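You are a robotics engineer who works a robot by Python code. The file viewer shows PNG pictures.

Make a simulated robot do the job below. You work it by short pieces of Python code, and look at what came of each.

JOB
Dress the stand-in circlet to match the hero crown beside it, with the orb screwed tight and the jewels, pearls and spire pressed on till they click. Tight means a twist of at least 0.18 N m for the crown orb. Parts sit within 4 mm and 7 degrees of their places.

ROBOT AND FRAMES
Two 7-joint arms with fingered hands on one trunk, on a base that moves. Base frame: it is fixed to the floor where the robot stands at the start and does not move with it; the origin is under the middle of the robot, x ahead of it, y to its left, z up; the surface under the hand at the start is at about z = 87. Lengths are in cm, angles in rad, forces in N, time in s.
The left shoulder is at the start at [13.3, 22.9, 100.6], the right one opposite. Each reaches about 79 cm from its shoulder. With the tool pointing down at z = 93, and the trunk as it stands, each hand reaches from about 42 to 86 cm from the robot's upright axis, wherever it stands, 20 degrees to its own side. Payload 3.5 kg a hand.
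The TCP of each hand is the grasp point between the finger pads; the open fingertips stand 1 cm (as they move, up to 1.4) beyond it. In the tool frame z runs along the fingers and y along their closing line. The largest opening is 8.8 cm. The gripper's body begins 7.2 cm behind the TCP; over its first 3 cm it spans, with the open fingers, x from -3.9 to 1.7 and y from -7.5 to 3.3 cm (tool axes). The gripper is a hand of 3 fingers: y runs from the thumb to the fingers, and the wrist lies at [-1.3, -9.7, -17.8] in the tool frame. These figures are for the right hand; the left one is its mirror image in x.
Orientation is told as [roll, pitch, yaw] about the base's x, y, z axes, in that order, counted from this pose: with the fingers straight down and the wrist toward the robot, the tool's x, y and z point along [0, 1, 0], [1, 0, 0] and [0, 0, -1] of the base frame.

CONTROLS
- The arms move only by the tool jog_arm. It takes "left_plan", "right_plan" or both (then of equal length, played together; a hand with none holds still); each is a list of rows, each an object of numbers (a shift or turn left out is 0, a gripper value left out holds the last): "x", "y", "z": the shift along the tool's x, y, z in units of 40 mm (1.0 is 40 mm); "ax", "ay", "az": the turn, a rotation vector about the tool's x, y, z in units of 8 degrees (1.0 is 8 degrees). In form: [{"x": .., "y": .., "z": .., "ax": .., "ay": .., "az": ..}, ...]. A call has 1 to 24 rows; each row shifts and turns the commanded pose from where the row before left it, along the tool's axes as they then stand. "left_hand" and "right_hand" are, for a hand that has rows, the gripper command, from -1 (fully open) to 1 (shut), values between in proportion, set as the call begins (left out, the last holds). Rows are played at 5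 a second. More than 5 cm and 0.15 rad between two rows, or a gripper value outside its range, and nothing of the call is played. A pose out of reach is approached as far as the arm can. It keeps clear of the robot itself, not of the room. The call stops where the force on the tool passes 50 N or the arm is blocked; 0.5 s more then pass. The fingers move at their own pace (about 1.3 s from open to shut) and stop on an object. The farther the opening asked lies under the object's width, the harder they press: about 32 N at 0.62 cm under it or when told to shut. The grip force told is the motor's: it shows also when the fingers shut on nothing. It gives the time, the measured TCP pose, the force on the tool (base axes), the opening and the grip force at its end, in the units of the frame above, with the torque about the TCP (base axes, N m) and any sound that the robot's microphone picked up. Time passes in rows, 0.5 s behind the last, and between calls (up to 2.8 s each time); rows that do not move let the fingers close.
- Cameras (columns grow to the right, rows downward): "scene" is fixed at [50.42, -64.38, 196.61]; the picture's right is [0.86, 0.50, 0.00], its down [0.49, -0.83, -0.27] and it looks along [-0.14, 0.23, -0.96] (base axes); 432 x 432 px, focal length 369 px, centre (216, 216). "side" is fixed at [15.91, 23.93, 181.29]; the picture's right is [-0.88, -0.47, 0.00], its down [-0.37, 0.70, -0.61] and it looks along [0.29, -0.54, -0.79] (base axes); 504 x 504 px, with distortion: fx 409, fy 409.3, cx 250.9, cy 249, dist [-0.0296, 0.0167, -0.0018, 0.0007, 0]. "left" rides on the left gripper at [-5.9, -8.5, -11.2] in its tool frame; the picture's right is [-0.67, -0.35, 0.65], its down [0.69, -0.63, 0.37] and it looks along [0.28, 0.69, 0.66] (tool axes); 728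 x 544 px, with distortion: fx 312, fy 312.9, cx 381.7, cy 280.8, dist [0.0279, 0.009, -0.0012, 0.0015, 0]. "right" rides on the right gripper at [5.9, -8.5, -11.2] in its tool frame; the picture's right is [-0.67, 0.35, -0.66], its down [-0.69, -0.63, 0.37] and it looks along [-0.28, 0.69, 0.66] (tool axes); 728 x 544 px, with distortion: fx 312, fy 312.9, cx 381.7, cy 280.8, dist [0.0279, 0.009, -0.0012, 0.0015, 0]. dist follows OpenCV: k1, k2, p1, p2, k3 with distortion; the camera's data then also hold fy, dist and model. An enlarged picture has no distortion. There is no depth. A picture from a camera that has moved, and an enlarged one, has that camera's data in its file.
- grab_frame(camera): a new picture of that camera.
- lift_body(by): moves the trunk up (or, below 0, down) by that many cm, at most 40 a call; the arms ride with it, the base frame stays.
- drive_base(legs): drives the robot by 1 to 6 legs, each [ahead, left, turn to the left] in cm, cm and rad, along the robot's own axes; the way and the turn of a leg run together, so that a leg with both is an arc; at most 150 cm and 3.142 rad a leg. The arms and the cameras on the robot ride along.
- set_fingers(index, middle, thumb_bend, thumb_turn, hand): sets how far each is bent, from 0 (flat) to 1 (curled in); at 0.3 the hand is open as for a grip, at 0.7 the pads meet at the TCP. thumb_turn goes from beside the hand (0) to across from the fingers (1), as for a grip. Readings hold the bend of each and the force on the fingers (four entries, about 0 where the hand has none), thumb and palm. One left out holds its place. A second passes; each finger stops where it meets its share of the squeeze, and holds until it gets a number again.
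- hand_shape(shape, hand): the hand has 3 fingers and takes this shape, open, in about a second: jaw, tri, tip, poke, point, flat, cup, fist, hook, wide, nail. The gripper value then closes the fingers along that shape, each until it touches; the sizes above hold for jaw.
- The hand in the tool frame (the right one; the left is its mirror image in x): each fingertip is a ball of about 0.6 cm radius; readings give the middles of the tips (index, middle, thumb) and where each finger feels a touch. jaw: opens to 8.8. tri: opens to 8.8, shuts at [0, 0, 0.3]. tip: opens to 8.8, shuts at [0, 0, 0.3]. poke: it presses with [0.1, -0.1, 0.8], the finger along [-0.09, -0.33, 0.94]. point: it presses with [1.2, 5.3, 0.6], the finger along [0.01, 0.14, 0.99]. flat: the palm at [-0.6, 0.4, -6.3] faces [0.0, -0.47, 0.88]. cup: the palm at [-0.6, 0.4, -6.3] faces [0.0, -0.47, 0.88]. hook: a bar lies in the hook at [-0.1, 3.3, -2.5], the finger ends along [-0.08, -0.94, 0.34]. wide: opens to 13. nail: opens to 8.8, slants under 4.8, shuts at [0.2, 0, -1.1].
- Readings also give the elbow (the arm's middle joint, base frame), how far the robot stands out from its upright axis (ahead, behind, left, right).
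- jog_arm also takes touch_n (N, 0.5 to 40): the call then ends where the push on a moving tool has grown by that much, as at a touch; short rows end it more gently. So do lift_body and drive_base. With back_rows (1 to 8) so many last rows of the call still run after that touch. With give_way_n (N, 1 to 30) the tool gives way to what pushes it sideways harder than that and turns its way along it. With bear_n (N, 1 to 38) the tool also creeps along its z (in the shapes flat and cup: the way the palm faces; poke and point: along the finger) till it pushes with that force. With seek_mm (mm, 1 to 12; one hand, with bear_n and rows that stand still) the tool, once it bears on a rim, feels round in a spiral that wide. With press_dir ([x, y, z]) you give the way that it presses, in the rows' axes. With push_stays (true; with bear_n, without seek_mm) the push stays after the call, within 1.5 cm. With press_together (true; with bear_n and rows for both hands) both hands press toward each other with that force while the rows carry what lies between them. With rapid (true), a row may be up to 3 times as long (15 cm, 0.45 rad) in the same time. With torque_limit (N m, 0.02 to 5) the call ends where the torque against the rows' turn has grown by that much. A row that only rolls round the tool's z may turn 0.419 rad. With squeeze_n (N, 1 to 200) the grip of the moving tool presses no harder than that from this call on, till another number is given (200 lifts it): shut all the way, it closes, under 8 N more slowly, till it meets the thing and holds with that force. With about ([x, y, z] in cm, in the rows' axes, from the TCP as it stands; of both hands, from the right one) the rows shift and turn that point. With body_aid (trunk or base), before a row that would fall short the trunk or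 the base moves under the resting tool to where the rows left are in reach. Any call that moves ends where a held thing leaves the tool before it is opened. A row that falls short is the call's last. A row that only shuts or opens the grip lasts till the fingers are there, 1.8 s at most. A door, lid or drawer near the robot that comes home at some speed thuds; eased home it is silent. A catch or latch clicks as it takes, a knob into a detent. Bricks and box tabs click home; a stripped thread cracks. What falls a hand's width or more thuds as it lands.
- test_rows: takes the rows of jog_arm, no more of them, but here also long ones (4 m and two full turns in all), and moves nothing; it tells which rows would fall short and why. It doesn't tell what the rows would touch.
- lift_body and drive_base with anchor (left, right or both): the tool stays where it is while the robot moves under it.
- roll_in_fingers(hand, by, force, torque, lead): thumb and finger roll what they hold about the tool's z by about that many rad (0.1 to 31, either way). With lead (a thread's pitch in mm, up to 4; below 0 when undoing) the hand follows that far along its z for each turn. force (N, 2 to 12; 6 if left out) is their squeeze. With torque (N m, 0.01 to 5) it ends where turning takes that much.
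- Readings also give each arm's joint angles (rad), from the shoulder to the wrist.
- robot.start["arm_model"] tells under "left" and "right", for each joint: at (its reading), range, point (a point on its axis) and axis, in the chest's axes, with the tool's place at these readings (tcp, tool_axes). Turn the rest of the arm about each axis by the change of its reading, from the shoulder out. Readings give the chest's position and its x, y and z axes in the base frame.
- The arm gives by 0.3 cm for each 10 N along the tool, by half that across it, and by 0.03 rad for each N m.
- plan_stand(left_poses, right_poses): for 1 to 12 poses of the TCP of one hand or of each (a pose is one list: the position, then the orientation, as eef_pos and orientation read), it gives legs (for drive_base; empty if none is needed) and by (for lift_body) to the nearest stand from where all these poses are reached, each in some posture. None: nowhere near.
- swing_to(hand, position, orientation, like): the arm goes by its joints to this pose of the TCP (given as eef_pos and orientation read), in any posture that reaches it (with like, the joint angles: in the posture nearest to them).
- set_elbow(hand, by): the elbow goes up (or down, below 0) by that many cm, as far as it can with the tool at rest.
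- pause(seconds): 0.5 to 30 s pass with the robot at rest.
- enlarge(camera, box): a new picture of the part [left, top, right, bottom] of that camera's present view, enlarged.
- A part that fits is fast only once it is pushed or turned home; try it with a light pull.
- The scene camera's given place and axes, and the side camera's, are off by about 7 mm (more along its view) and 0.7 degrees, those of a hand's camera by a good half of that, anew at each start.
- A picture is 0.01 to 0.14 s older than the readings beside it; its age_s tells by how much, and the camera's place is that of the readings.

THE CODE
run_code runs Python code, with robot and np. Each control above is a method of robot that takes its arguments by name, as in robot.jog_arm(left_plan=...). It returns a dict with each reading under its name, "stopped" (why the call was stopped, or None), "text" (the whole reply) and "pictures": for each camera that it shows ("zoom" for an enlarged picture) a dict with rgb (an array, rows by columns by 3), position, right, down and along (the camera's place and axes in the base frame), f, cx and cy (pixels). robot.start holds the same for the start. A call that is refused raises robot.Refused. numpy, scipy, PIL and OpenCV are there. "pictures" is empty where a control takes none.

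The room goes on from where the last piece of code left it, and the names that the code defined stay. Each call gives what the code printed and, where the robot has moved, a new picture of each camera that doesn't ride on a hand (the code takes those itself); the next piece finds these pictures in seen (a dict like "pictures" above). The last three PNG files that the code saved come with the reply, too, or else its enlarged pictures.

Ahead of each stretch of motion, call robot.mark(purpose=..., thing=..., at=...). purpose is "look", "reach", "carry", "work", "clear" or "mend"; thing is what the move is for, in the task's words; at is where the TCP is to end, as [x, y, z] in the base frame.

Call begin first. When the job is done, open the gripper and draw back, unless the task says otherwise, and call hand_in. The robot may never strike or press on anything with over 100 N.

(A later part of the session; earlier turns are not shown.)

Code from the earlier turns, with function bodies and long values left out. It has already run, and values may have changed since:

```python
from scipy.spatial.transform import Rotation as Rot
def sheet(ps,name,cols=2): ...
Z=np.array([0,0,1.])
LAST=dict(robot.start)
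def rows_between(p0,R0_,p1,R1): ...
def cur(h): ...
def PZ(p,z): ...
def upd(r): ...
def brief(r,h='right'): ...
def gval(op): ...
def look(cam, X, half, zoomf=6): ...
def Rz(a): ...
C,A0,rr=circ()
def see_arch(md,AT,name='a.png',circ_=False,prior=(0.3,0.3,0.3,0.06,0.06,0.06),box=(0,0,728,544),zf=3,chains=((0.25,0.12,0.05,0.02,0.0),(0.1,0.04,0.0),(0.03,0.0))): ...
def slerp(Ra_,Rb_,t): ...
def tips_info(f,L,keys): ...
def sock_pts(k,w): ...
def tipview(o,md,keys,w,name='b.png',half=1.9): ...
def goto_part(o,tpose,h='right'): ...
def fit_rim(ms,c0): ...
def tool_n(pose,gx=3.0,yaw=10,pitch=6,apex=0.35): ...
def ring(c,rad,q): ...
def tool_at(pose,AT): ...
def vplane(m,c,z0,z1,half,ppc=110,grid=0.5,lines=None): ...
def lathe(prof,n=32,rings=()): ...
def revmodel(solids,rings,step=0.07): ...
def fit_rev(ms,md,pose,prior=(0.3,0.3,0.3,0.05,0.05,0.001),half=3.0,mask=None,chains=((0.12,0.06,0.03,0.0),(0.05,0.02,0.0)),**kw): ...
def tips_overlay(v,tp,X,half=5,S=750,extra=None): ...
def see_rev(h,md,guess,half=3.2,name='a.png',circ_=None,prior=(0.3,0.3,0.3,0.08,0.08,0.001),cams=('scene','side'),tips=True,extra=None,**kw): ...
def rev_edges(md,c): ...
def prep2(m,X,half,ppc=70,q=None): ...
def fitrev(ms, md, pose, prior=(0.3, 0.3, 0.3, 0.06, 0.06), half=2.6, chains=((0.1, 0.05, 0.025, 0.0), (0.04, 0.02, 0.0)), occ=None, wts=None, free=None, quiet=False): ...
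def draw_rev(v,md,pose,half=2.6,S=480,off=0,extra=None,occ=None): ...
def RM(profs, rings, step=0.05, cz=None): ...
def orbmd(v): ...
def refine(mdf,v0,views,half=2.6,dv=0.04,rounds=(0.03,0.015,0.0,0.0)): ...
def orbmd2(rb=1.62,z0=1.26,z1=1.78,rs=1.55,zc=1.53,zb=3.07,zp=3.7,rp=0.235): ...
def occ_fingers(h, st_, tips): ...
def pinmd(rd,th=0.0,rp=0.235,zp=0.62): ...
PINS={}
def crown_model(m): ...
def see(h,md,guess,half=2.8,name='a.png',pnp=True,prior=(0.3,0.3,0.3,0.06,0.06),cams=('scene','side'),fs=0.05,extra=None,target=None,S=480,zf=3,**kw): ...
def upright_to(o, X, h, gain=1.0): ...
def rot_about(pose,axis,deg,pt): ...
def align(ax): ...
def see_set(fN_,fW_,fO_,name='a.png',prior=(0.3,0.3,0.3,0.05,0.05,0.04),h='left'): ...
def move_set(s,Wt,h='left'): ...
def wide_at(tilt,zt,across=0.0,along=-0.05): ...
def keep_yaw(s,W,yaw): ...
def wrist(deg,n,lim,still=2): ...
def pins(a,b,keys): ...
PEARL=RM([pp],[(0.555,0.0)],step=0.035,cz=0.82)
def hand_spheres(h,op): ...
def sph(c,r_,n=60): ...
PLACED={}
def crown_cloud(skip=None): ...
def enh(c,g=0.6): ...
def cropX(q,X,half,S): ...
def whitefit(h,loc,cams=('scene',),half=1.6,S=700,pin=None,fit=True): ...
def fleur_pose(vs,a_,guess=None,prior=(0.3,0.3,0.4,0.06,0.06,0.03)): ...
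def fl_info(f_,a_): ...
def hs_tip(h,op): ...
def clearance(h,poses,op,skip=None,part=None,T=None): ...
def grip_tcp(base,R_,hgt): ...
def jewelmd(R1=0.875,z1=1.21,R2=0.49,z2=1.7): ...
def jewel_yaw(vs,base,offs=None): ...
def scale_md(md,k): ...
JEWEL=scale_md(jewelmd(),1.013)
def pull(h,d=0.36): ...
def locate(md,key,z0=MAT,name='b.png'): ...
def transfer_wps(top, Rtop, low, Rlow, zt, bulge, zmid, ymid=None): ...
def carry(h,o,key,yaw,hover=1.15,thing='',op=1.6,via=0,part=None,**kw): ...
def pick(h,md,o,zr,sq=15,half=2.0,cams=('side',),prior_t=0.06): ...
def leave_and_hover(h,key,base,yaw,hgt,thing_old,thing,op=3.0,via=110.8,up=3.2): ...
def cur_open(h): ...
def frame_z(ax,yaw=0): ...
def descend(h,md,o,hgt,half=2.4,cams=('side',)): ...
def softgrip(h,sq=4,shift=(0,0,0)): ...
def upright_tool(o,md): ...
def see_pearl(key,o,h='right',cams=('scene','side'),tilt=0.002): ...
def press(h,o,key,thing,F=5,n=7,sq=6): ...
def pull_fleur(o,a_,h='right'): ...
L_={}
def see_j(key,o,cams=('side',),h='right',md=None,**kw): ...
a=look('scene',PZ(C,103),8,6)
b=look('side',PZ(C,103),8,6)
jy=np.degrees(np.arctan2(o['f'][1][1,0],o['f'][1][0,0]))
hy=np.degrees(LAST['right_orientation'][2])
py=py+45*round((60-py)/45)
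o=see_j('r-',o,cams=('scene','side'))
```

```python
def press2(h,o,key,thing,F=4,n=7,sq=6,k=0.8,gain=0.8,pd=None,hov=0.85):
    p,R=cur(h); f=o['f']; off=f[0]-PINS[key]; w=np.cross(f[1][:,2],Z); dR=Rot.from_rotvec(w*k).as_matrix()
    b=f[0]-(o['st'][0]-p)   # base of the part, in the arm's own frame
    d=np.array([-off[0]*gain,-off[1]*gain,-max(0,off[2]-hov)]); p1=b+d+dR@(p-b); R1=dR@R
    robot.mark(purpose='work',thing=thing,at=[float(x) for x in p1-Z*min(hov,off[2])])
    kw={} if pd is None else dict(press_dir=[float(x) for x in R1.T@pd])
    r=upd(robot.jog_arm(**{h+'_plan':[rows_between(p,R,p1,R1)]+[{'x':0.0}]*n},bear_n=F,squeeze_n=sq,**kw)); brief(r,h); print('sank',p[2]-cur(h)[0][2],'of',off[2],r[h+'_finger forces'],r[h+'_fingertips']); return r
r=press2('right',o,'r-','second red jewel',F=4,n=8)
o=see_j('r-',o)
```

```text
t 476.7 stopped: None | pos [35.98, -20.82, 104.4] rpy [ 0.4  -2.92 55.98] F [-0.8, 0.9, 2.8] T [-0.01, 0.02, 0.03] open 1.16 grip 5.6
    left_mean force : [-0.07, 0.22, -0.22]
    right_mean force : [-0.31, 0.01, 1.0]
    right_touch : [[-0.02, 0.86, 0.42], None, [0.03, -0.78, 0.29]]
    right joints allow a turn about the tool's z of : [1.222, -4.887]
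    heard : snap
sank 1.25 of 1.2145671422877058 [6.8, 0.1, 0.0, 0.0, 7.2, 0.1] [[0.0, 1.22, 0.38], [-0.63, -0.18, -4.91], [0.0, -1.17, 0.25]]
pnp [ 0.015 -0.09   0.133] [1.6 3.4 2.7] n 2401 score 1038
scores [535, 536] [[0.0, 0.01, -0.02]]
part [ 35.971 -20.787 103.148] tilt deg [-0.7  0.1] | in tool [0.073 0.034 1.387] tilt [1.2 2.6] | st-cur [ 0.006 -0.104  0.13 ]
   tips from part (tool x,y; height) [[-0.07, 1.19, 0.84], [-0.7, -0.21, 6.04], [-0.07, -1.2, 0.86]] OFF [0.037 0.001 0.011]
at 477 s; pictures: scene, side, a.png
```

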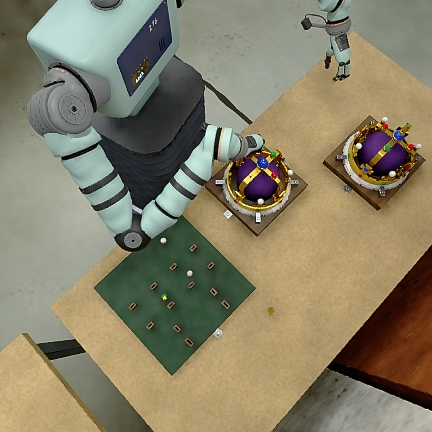

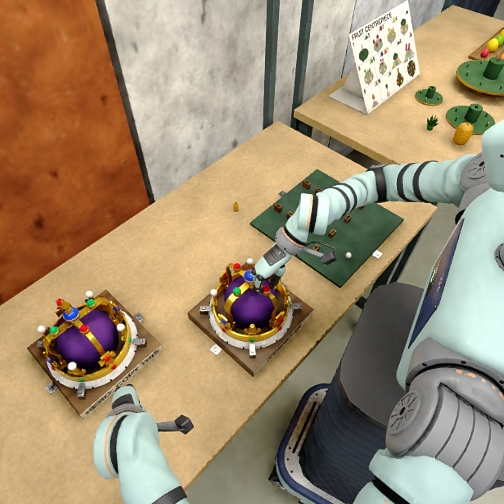

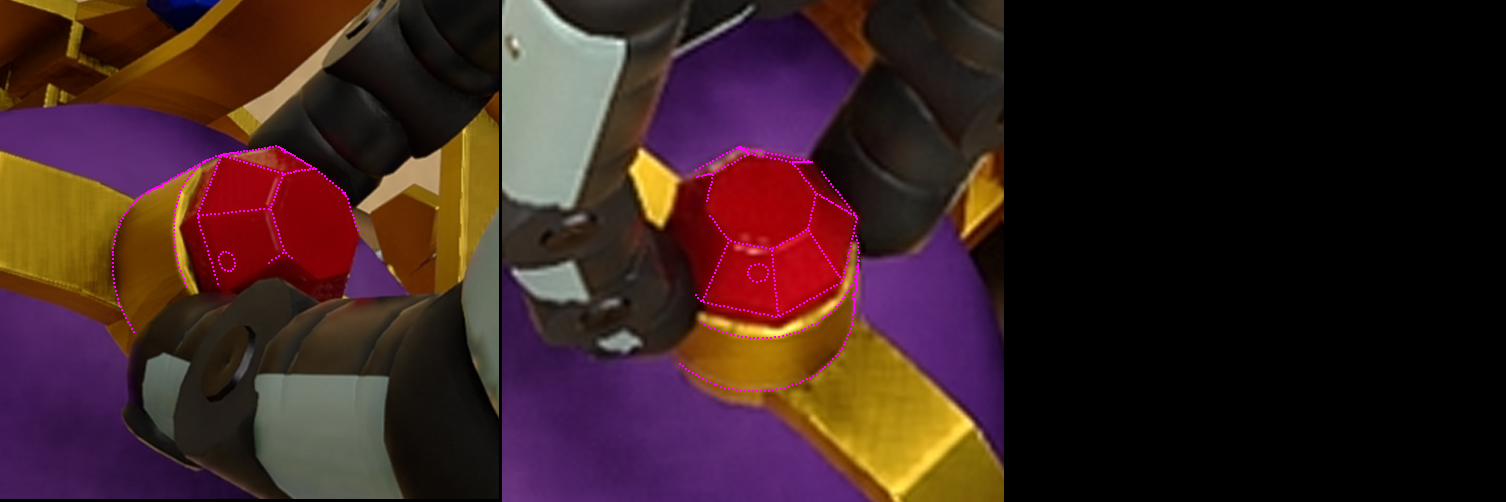

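```python
print('yaw',np.degrees(np.arctan2(o['f'][1][1,0],o['f'][1][0,0]))%45)
r=pull('right',0.36)
o=see_j('r-',o)
print('yaw',np.degrees(np.arctan2(o['f'][1][1,0],o['f'][1][0,0]))%45)
```

```text
yaw 38.25634288341691
pull: rose 0.10999999999999943 F [-0.38, -0.19, -2.01] [-0.3, -0.2, -2.3] open 1.15 heard None
pnp [-0.048 -0.133  0.011] [ 1.7 -0.1  3.5] n 2394 score 1017
scores [508, 512] [[0.01, 0.02, 0.01]]
part [ 36.022 -20.753 103.148] tilt deg [-0.6 -0.1] | in tool [0.086 0.031 1.558] tilt [1.  2.6] | st-cur [-0.078 -0.085  0.191]
   tips from part (tool x,y; height) [[-0.09, 1.19, 1.01], [-0.72, -0.21, 6.22], [-0.09, -1.2, 1.03]] OFF [0.087 0.035 0.012]
yaw 37.38745002525334
at 478 s; pictures: scene, side, a.png
```

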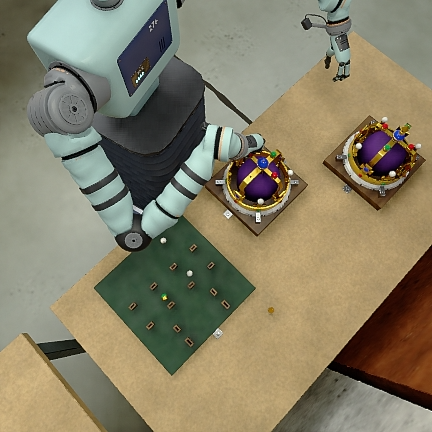

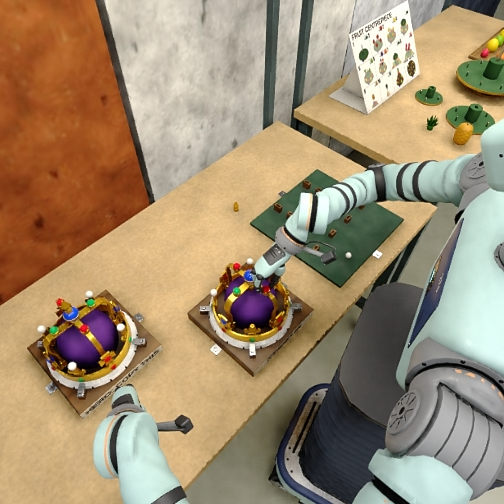

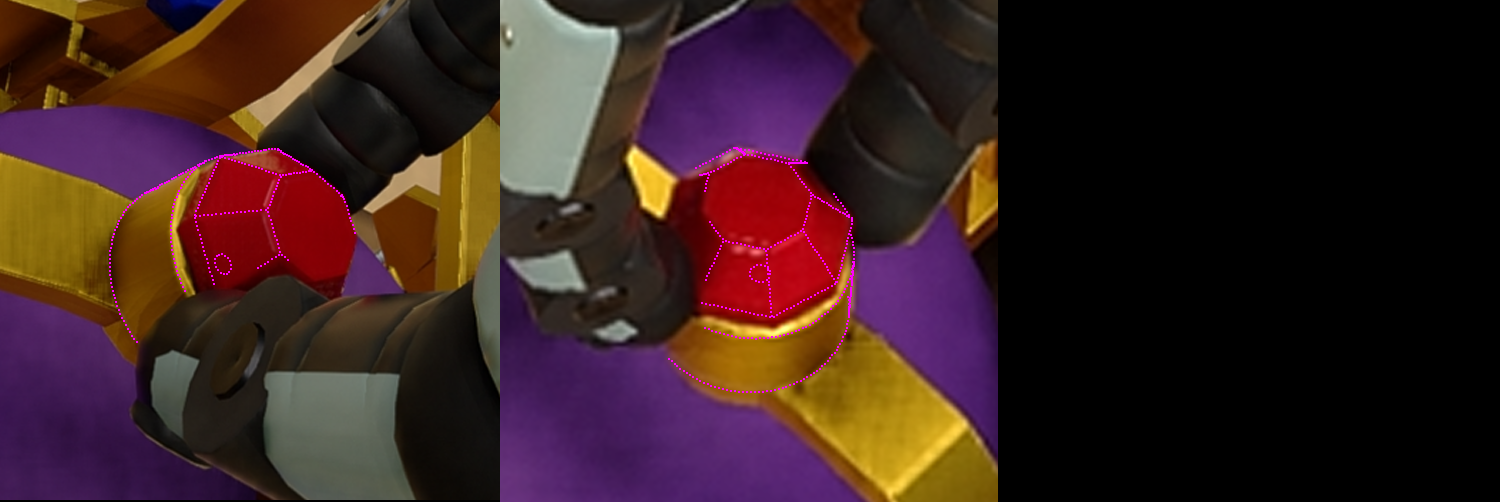

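```python
p,R=cur('right'); b=o['f'][0]-(o['st'][0]-p); dR=Rz(-7.5); p1=b+dR@(p-b)-Z*0.3
r=upd(robot.jog_arm(right_plan=[rows_between(p,R,p1,dR@R),{'x':0.0}])); brief(r)
o=see('right',JEWEL,o['f'],half=2.2,target=PINS['r-'],prior=(0.2,0.2,0.2,0.06,0.06),zf=4,S=500,cams=('side',))
print('yaw',np.degrees(np.arctan2(o['f'][1][1,0],o['f'][1][0,0]))%45)
```

```text
t 478.7 stopped: None | pos [35.85, -20.76, 104.45] rpy [ 0.29 -3.21 48.19] F [0.5, 0.6, 3.0] T [-0.01, -0.01, 0.02] open 1.11 grip 6.1
    right_touch : [[-0.01, 0.91, 0.35], None, [-0.03, -0.71, 0.25]]
    right joints allow a turn about the tool's z of : [1.047, -4.887]
pnp [ 0.057 -0.092  0.101] [1.3 2.6 3.8] n 2480 score 1090
scores [555, 558] [[0.0, -0.02, -0.0]]
part [ 36.007 -20.798 103.138] tilt deg [-1.  -0.1] | in tool [-0.024  0.026  1.445] tilt [1.  2.5] | st-cur [ 0.075 -0.109  0.129]
   tips from part (tool x,y; height) [[0.02, 1.19, 0.9], [-0.61, -0.21, 6.11], [-0.19, -1.27, 0.97]] OFF [ 0.073 -0.009  0.002]
yaw 36.12125488274891
at 479 s; pictures: scene, side, a.png
```

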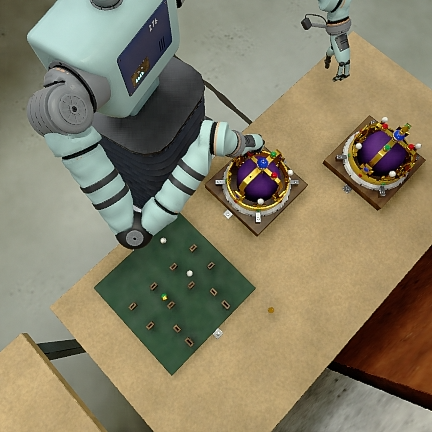

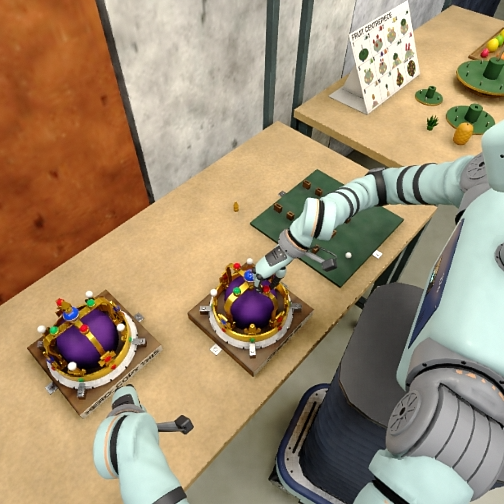

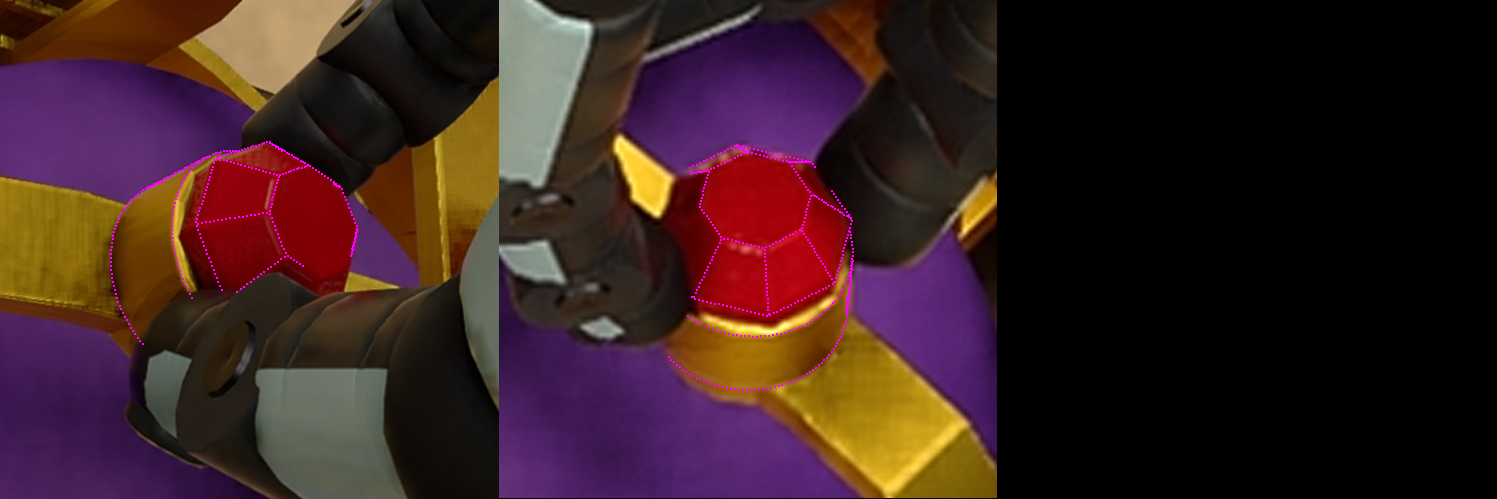

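```python
PLACED['r-']=1
r=leave_and_hover('right','r-',L_['pB'][0],30,0.92,'second red jewel','third pearl',op=3.0,via=109.5)
o=see('right',PEARL,L_['pB'],half=2.4,pnp=False,fs=0.3,prior=(0.05,0.05,0.02,0.002,0.002),zf=4,S=500,cams=('side',))
```

```text
0 15 [1.9, 2.9, 3.1, 4.5, 6.1, 6.3, 7.3, 9.2, 11.3, 13.0, 14.8, 16.8, 19.3, 21.1, 21.9]
released 2.91 [0.1, 0.1, 0.0, 0.0, 0.1, 0.0] None
t 484.2 stopped: None | pos [36.93, -55.74, 91.33] rpy [-0.06  0.17 30.14] F [0.1, -0.2, 0.6] T [0.04, 0.01, 0.03] open 2.96 grip 0.0
    right joints allow a turn about the tool's z of : [2.269, -4.189]
   rows 15 err [ 0.175  0.246 -0.14 ] deg [-0.14  0.12  0.14] q [-0.049, 1.044, -0.295, 1.885, 1.302, -0.925, 0.073] tips [[-0.02, 2.15, 0.43], [-0.7, -0.28, -3.97], [-0.01, -2.15, 0.22]]
scores [495, 495] [[-0.1, 0.02, 0.15]]
part [ 36.688 -56.031  86.929] tilt deg [-0.  0.] | in tool [-0.083 -0.238  4.544] tilt [ 0.  -0.1] | st-cur [-0.072 -0.094  0.143]
   tips from part (tool x,y; height) [[0.06, 2.39, 3.89], [-0.62, -0.04, 8.29], [0.07, -1.91, 4.11]]
at 484 s; pictures: scene, side, a.png
```

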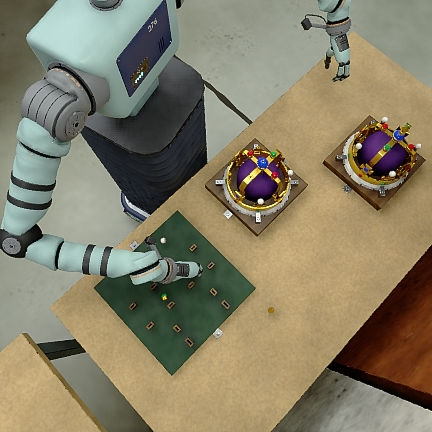

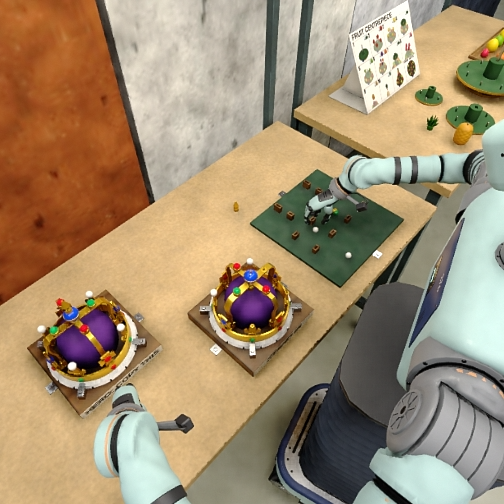

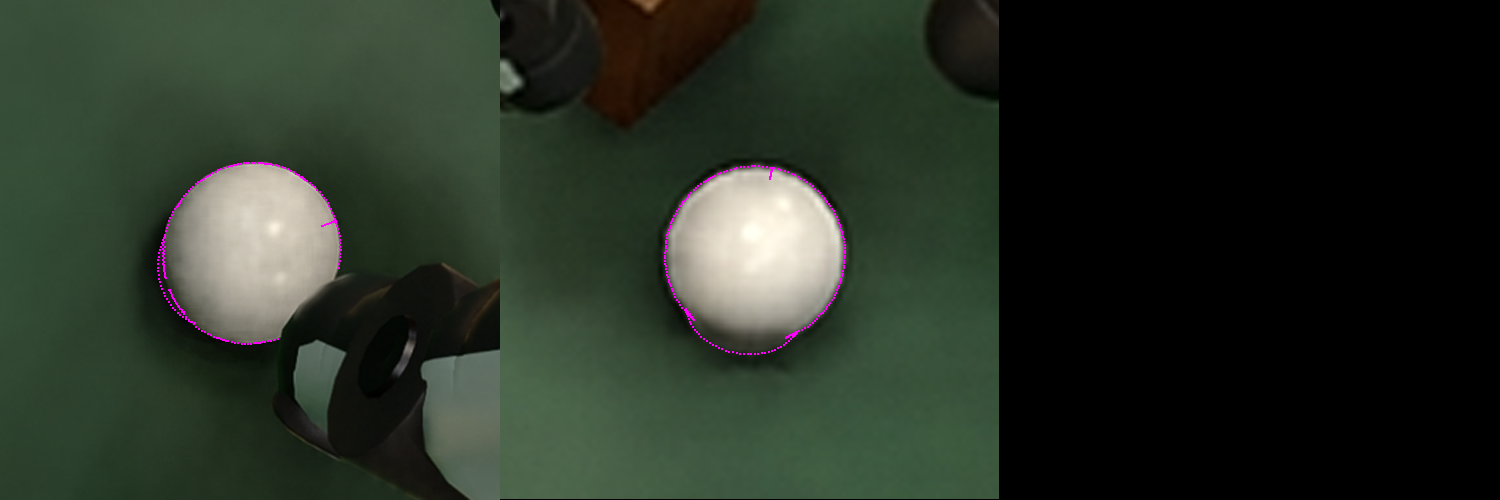

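```python
o=descend('right',PEARL,o,0.9)
```

```text
touch None F [-0.1, -0.2, -0.4] tips [[-0.02, 2.15, 0.43], [-0.7, -0.28, -3.97], [-0.01, -2.15, 0.22]]
part [ 36.69  -56.042  86.916] tilt deg [-0.  0.] | in tool [0.024 0.071 1.515] tilt [ 0.1 -0. ] | st-cur [ 0.013 -0.06   0.27 ]
   tips from part (tool x,y; height) [[-0.04, 2.08, 0.86], [-0.72, -0.35, 5.26], [-0.03, -2.22, 1.08]]
at 485 s; pictures: scene, side, a.png
```

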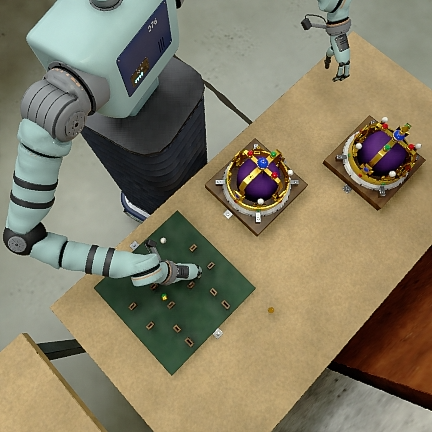

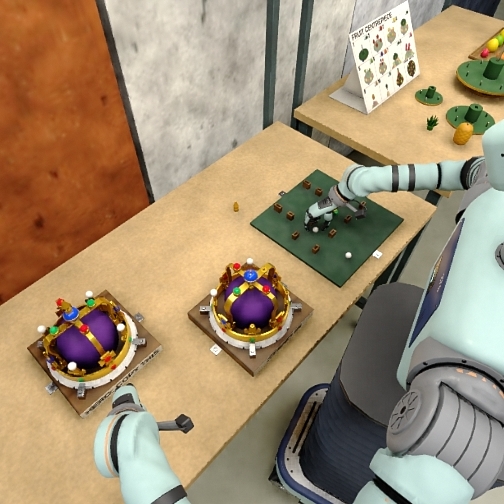

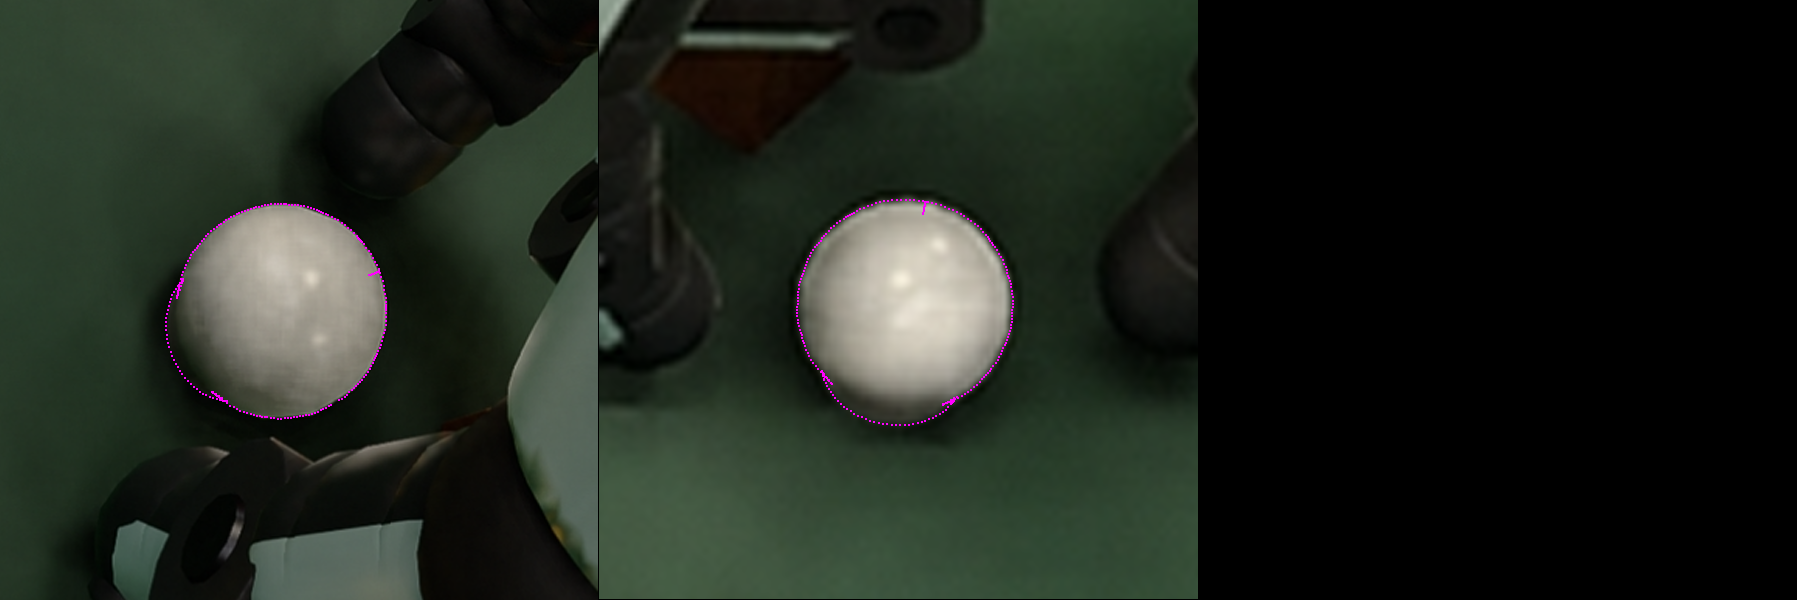

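```python
r=softgrip('right',4,(0.0,0.05,0.16))
o=see('right',PEARL,o['f'],half=2.4,pnp=False,fs=0.1,cams=('side',),prior=(0.15,0.15,0.03,0.002,0.002),zf=4,S=600,quiet=True)
```

```text
t 486.5 tries 0 F [-0.3, 0.3, -0.1] open 0.9 grip 4.2 ff [2.7, 0.0, 0.0, 0.0, 2.8, 0.0] touch [[0.15, 0.57, 0.41], None, [0.14, -0.95, 0.26]] tips [[0.05, 0.94, 0.42], [-0.7, -0.28, -3.97], [-0.06, -1.55, 0.37]]
part [ 36.578 -56.083  86.901] tilt deg [-0.  0.] | in tool [ 0.116 -0.17   1.486] tilt [ 0.1 -0. ] | st-cur [0.054 0.001 0.156]
   tips from part (tool x,y; height) [[-0.07, 1.11, 0.84], [-0.82, -0.11, 5.23], [-0.18, -1.38, 0.9]]
at 486 s; pictures: scene, side, a.png
```

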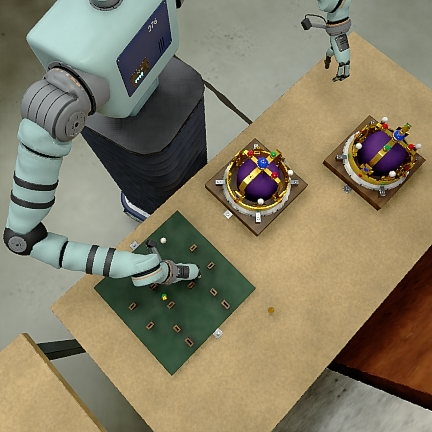

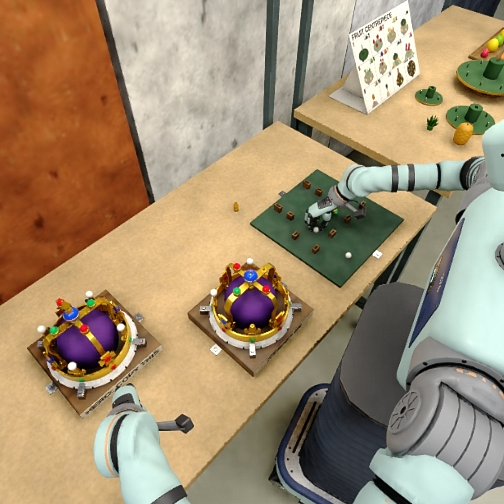

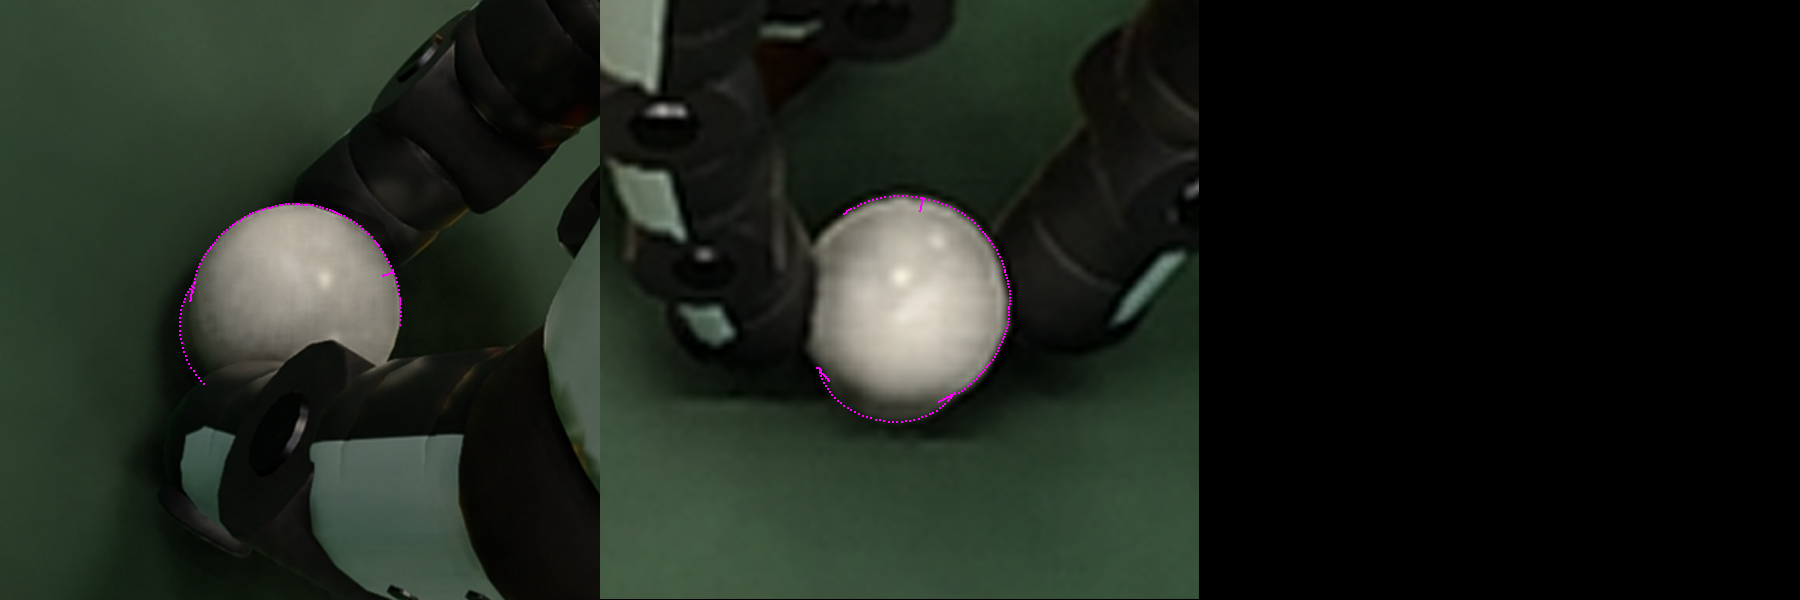

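```python
r=upd(robot.jog_arm(right_plan=[{'x':0.0}],right_hand=gval(2.1))); print(r['right_opening'],r['right_finger forces'],r['right_fingertips'])
o=see('right',PEARL,o['f'],half=2.4,pnp=False,fs=0.1,cams=('side',),prior=(0.15,0.15,0.03,0.002,0.002),zf=4,S=600,quiet=True,name='b.png')
dx=o['tool'][0][0]-0.0
r=softgrip('right',4,(dx*1.15,0,0.06))
o=see('right',PEARL,o['f'],half=2.4,pnp=False,fs=0.1,cams=('side',),prior=(0.15,0.15,0.03,0.002,0.002),zf=4,S=600,quiet=True)
```

```text
1.92 [0.0, 0.1, 0.0, 0.1, 0.0, 0.1] [[0.08, 1.73, 0.46], [-0.85, -0.3, -4.03], [-0.01, -1.84, 0.34]]
part [ 36.556 -56.097  86.881] tilt deg [-0.  0.] | in tool [ 0.126 -0.163  1.45 ] tilt [ 0.1 -0. ] | st-cur [ 0.031 -0.015  0.14 ]
   tips from part (tool x,y; height) [[-0.05, 1.89, 0.77], [-0.98, -0.14, 5.26], [-0.14, -1.68, 0.89]] 
t 489.0 tries 0 F [0.3, -0.6, 1.0] open 0.91 grip 3.8 ff [4.8, 0.0, 0.1, 0.0, 4.7, 0.0] touch [[0.07, 0.63, 0.51], None, [0.09, -0.93, 0.3]] tips [[0.04, 1.04, 0.32], [-0.75, -0.22, -4.28], [0.02, -1.39, 0.24]]
part [ 36.559 -55.995  86.876] tilt deg [-0.  0.] | in tool [ 0.124 -0.06   1.397] tilt [-0.  -0.1] | st-cur [-0.097 -0.131  0.103]
   tips from part (tool x,y; height) [[-0.08, 1.1, 0.86], [-0.87, -0.16, 5.46], [-0.1, -1.33, 0.94]]
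at 489 s; pictures: scene, side, b.png, a.png
```

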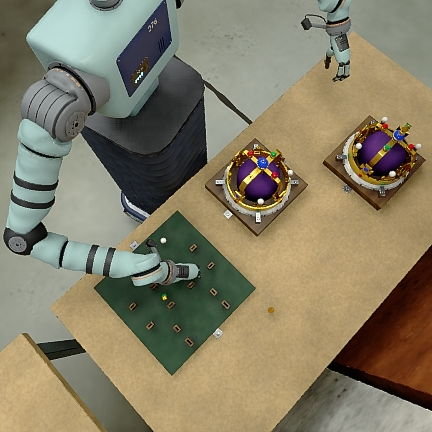

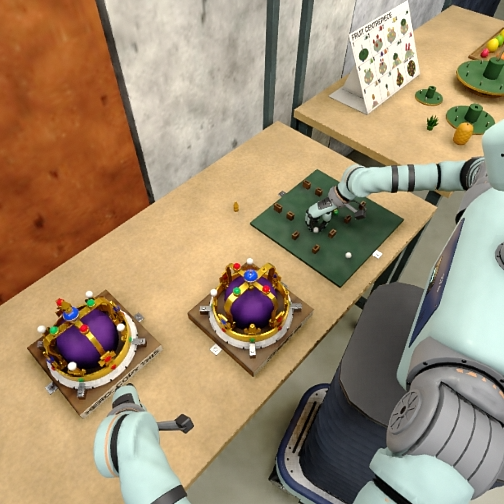

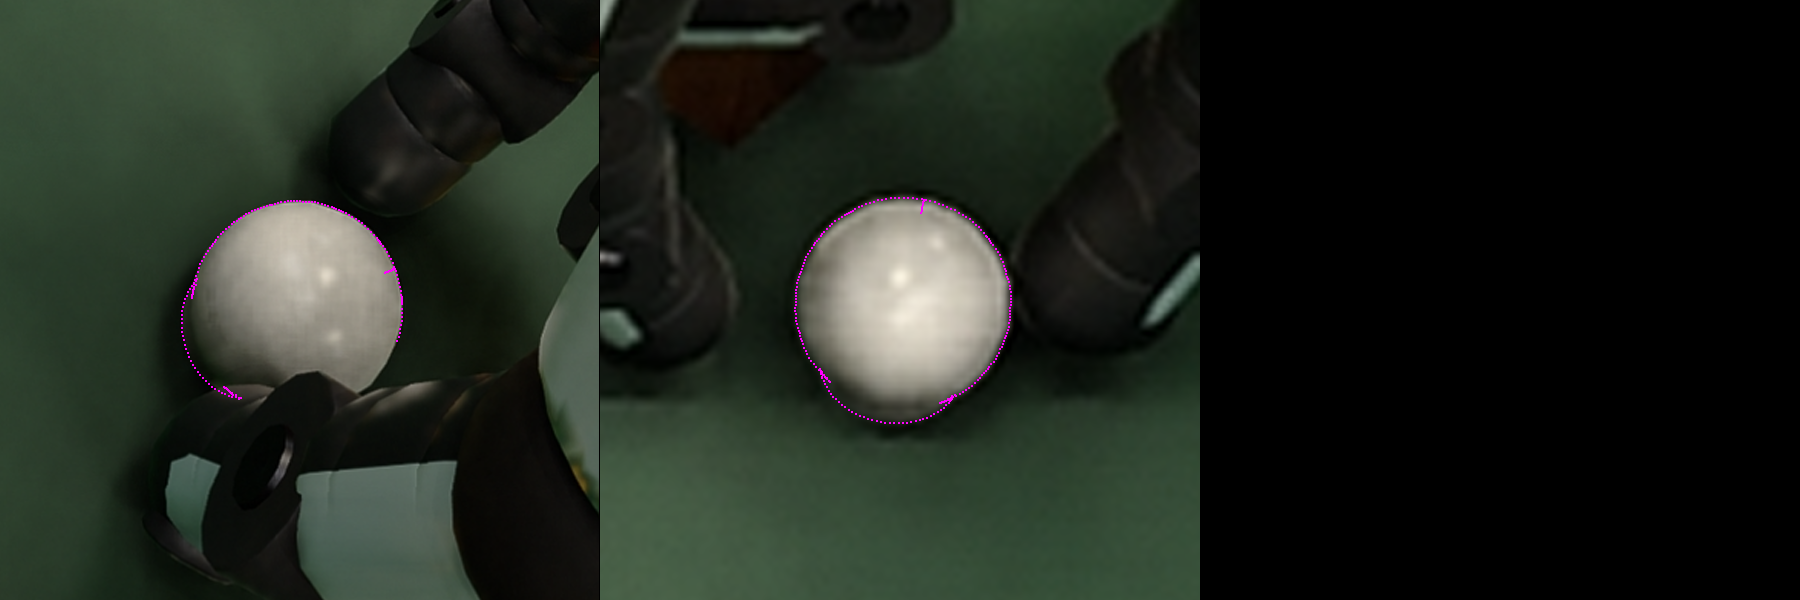

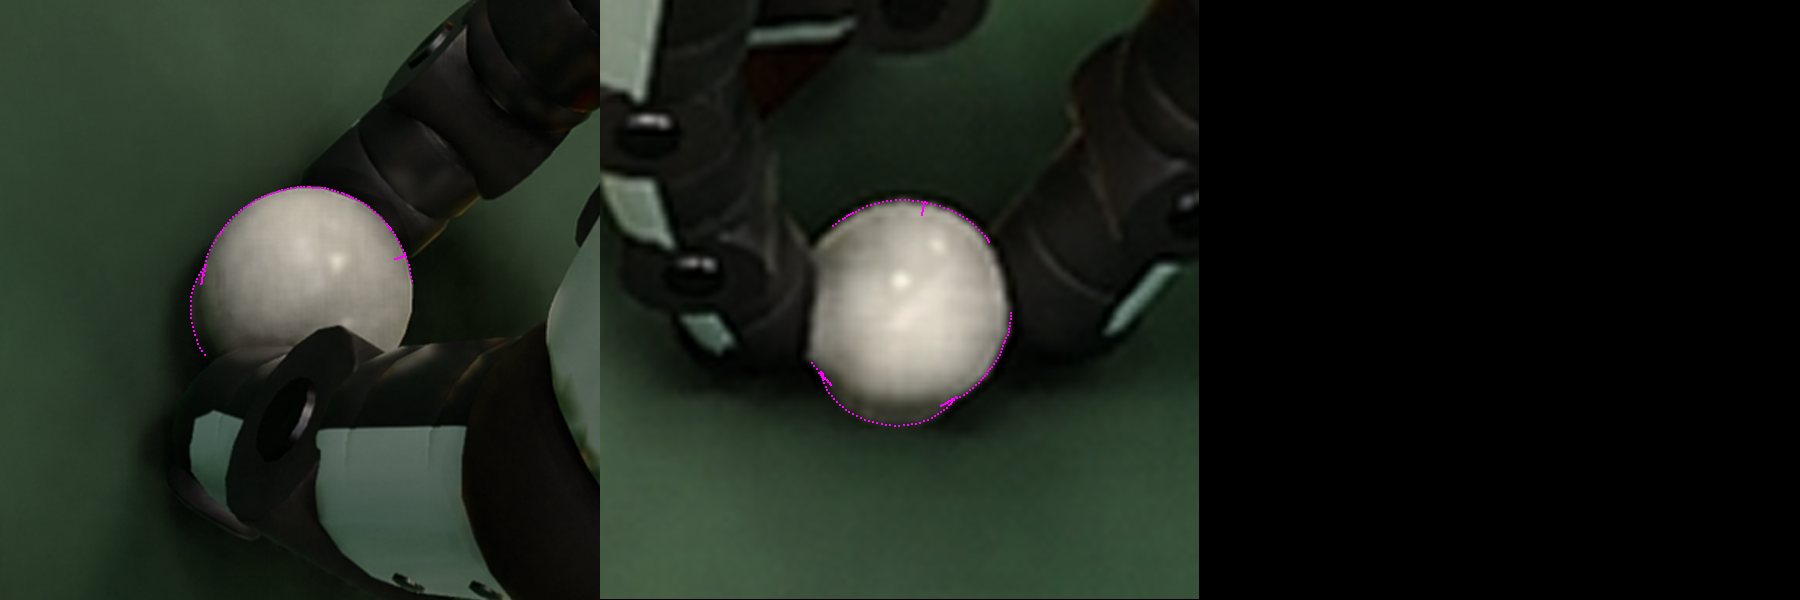

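```python
a=look('scene',PZ(C,98),11,6); b=look('side',PZ(C,98),11,6)
sheet(pins(a,b,['p135','p225']),'b.png',6)
r=carry('right',o,'p135',30,hover=1.3,thing='third pearl',via=108.0)
o=see_pearl('p135',o)
```

```text
p135 [ 36.022 -14.557  97.422] moved [-0.003  0.004 -0.01 ] r 8.52 493
p225 [ 32.91  -26.261  97.425] moved [ 0.004 -0.001  0.005] r 8.60 435
0 19 [21.9, 21.3, 19.0, 16.8, 14.8, 13.0, 11.3, 9.2, 6.9, 5.3, 4.4, 4.0, 2.1, 1.3, 2.9, 4.1, 3.4, 2.3, 1.8]
t 493.9 stopped: None | pos [36.16, -14.52, 99.91] rpy [ 0.11 -0.11 30.08] F [0.1, 0.2, -0.9] T [0.0, -0.04, 0.02] open 0.72 grip 2.6
    right_touch : [[0.08, 0.66, 0.5], None, [0.12, -0.97, 0.26]]
    right joints allow a turn about the tool's z of : [0.698, -5.236]
   rows 19 err [ 0.025  0.115 -0.109] deg [ 0.16 -0.04  0.08] q [0.773, 0.288, -1.072, 1.951, 0.895, -1.819, 1.485] tips [[0.11, 1.03, 0.4], [-0.66, -0.3, -4.52], [0.0, -1.25, 0.33]]
[3.5, 0.1, 0.0, 0.0, 3.3, 0.0] [[0.08, 0.66, 0.5], None, [0.12, -0.97, 0.26]]
pnp [-0.101 -0.019  0.075] [ 0.3 -3.6  1.5] n 1922 score 536
scores [369, 369] [[0.02, -0.01, 0.03]]
part [ 35.919 -14.392  98.613] tilt deg [-0.3 -0.3] | in tool [ 0.269 -0.081  1.437] tilt [-0.  -0.1] | st-cur [-0.043 -0.069  0.141]
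   tips from part (tool x,y; height) [[-0.16, 1.11, 0.82], [-0.93, -0.22, 5.74], [-0.27, -1.17, 0.89]] OFF [-0.103  0.164  1.191]
at 494 s; pictures: scene, side, b.png, a.png
```

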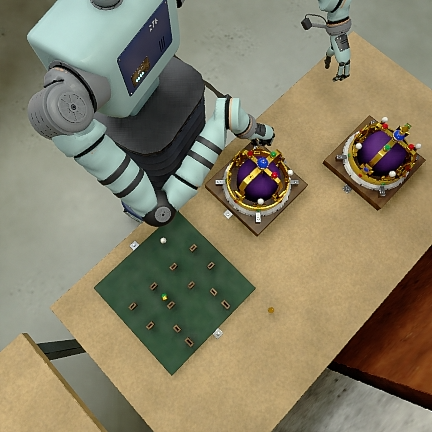

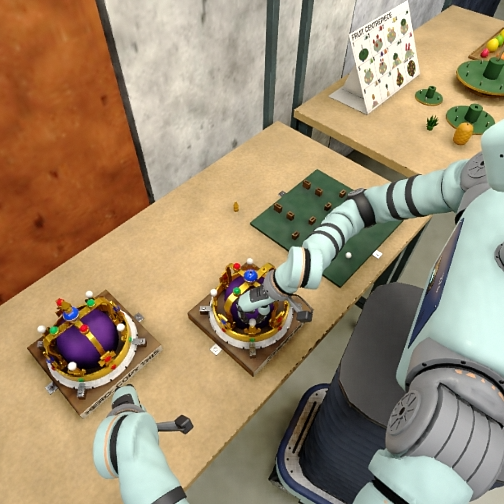

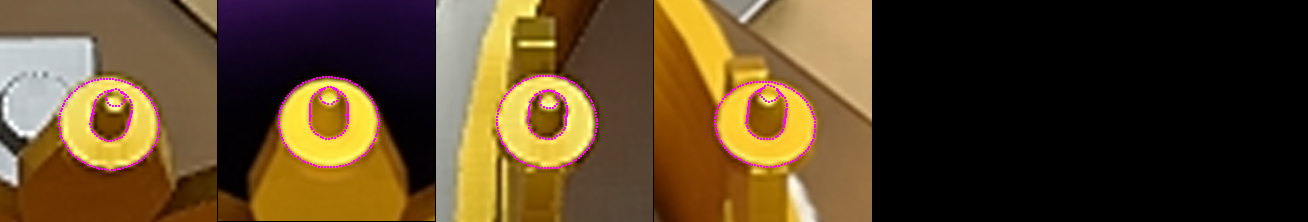

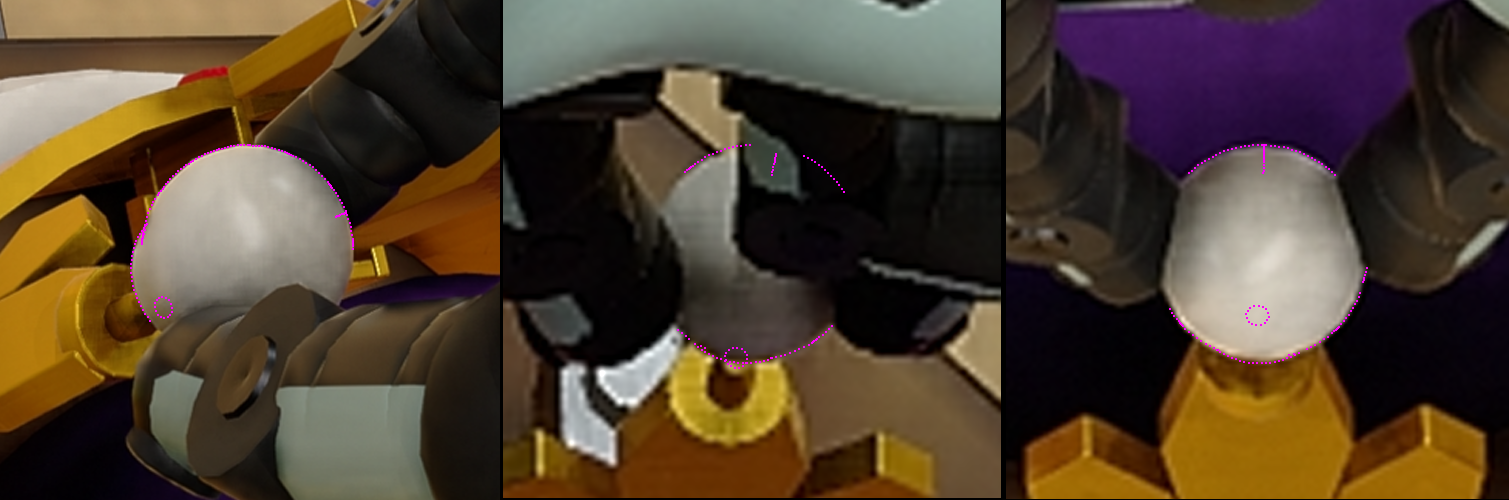

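```python
r=press2('right',o,'p135','third pearl',F=4,n=8,sq=5,k=0,gain=1.0)
o=see_pearl('p135',o)
```

```text
t 496.2 stopped: None | pos [36.29, -14.66, 98.75] rpy [ 0.11 -0.23 30.08] F [-0.3, 0.2, 3.5] T [0.0, -0.02, 0.03] open 0.77 grip 5.1
    left_mean force : [0.22, -0.1, 0.1]
    right_mean force : [0.08, 0.03, 1.14]
    right_touch : [[0.15, 0.63, 0.51], None, [0.05, -0.87, 0.33]]
    right joints allow a turn about the tool's z of : [0.873, -5.061]
    heard : snap
sank 1.1599999999999966 of 1.1912869010691196 [5.7, 0.1, 0.0, 0.0, 4.6, 0.0] [[0.11, 1.03, 0.4], [-0.66, -0.3, -4.52], [0.0, -1.25, 0.33]]
pnp [-0.106 -0.041 -0.03 ] [ 1.7 -5.4  1.3] n 1913 score 492
scores [353, 356] [[0.02, -0.01, 0.03]]
part [ 36.055 -14.528  97.432] tilt deg [-0.5 -0.3] | in tool [ 0.306 -0.07   1.371] tilt [-0.1 -0.1] | st-cur [-0.032 -0.104  0.053]
   tips from part (tool x,y; height) [[-0.2, 1.1, 0.75], [-0.97, -0.23, 5.67], [-0.31, -1.18, 0.82]] OFF [0.033 0.029 0.01 ]
at 496 s; pictures: scene, side, a.png
```

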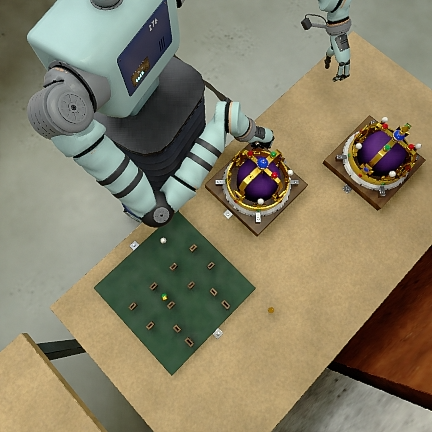

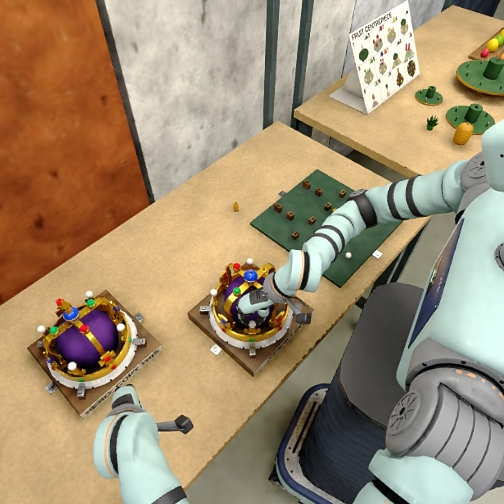

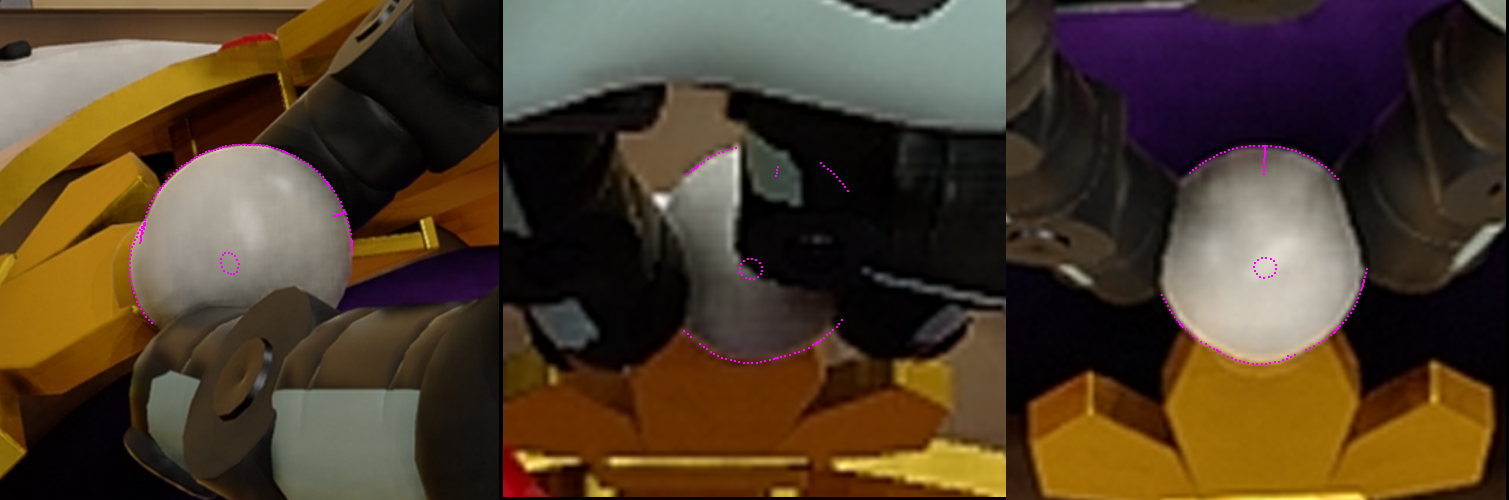

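```python
o2=pull_fleur(o,135)
```

```text
pull F [0.4, 0.3, -1.3] None
pnp [-0.071  0.016 -0.071] [ 0.8 -3.3  3.1] n 1918 score 495
part [ 35.84  -14.294  97.656] tilt deg [-0.4 -0.4] | in tool [ 0.332 -0.034  1.472] tilt [-0.1 -0.1] | st-cur [-0.104 -0.031  0.097]
   tips from part (tool x,y; height) [[-0.22, 1.06, 0.85], [-1.0, -0.3, 5.88], [-0.21, -1.31, 1.02]] OFF [-0.057  0.027  0.226]
scores [521, 521]
fleur 135 top (radial,tang,z) [0.03  0.051 4.091] foot [ 0.084  0.001 -1.588] lean [-0.5  0.5]
pearl foot - fleur top [0.003 0.027 0.044]
at 497 s; pictures: scene, side, b.png, a.png
```

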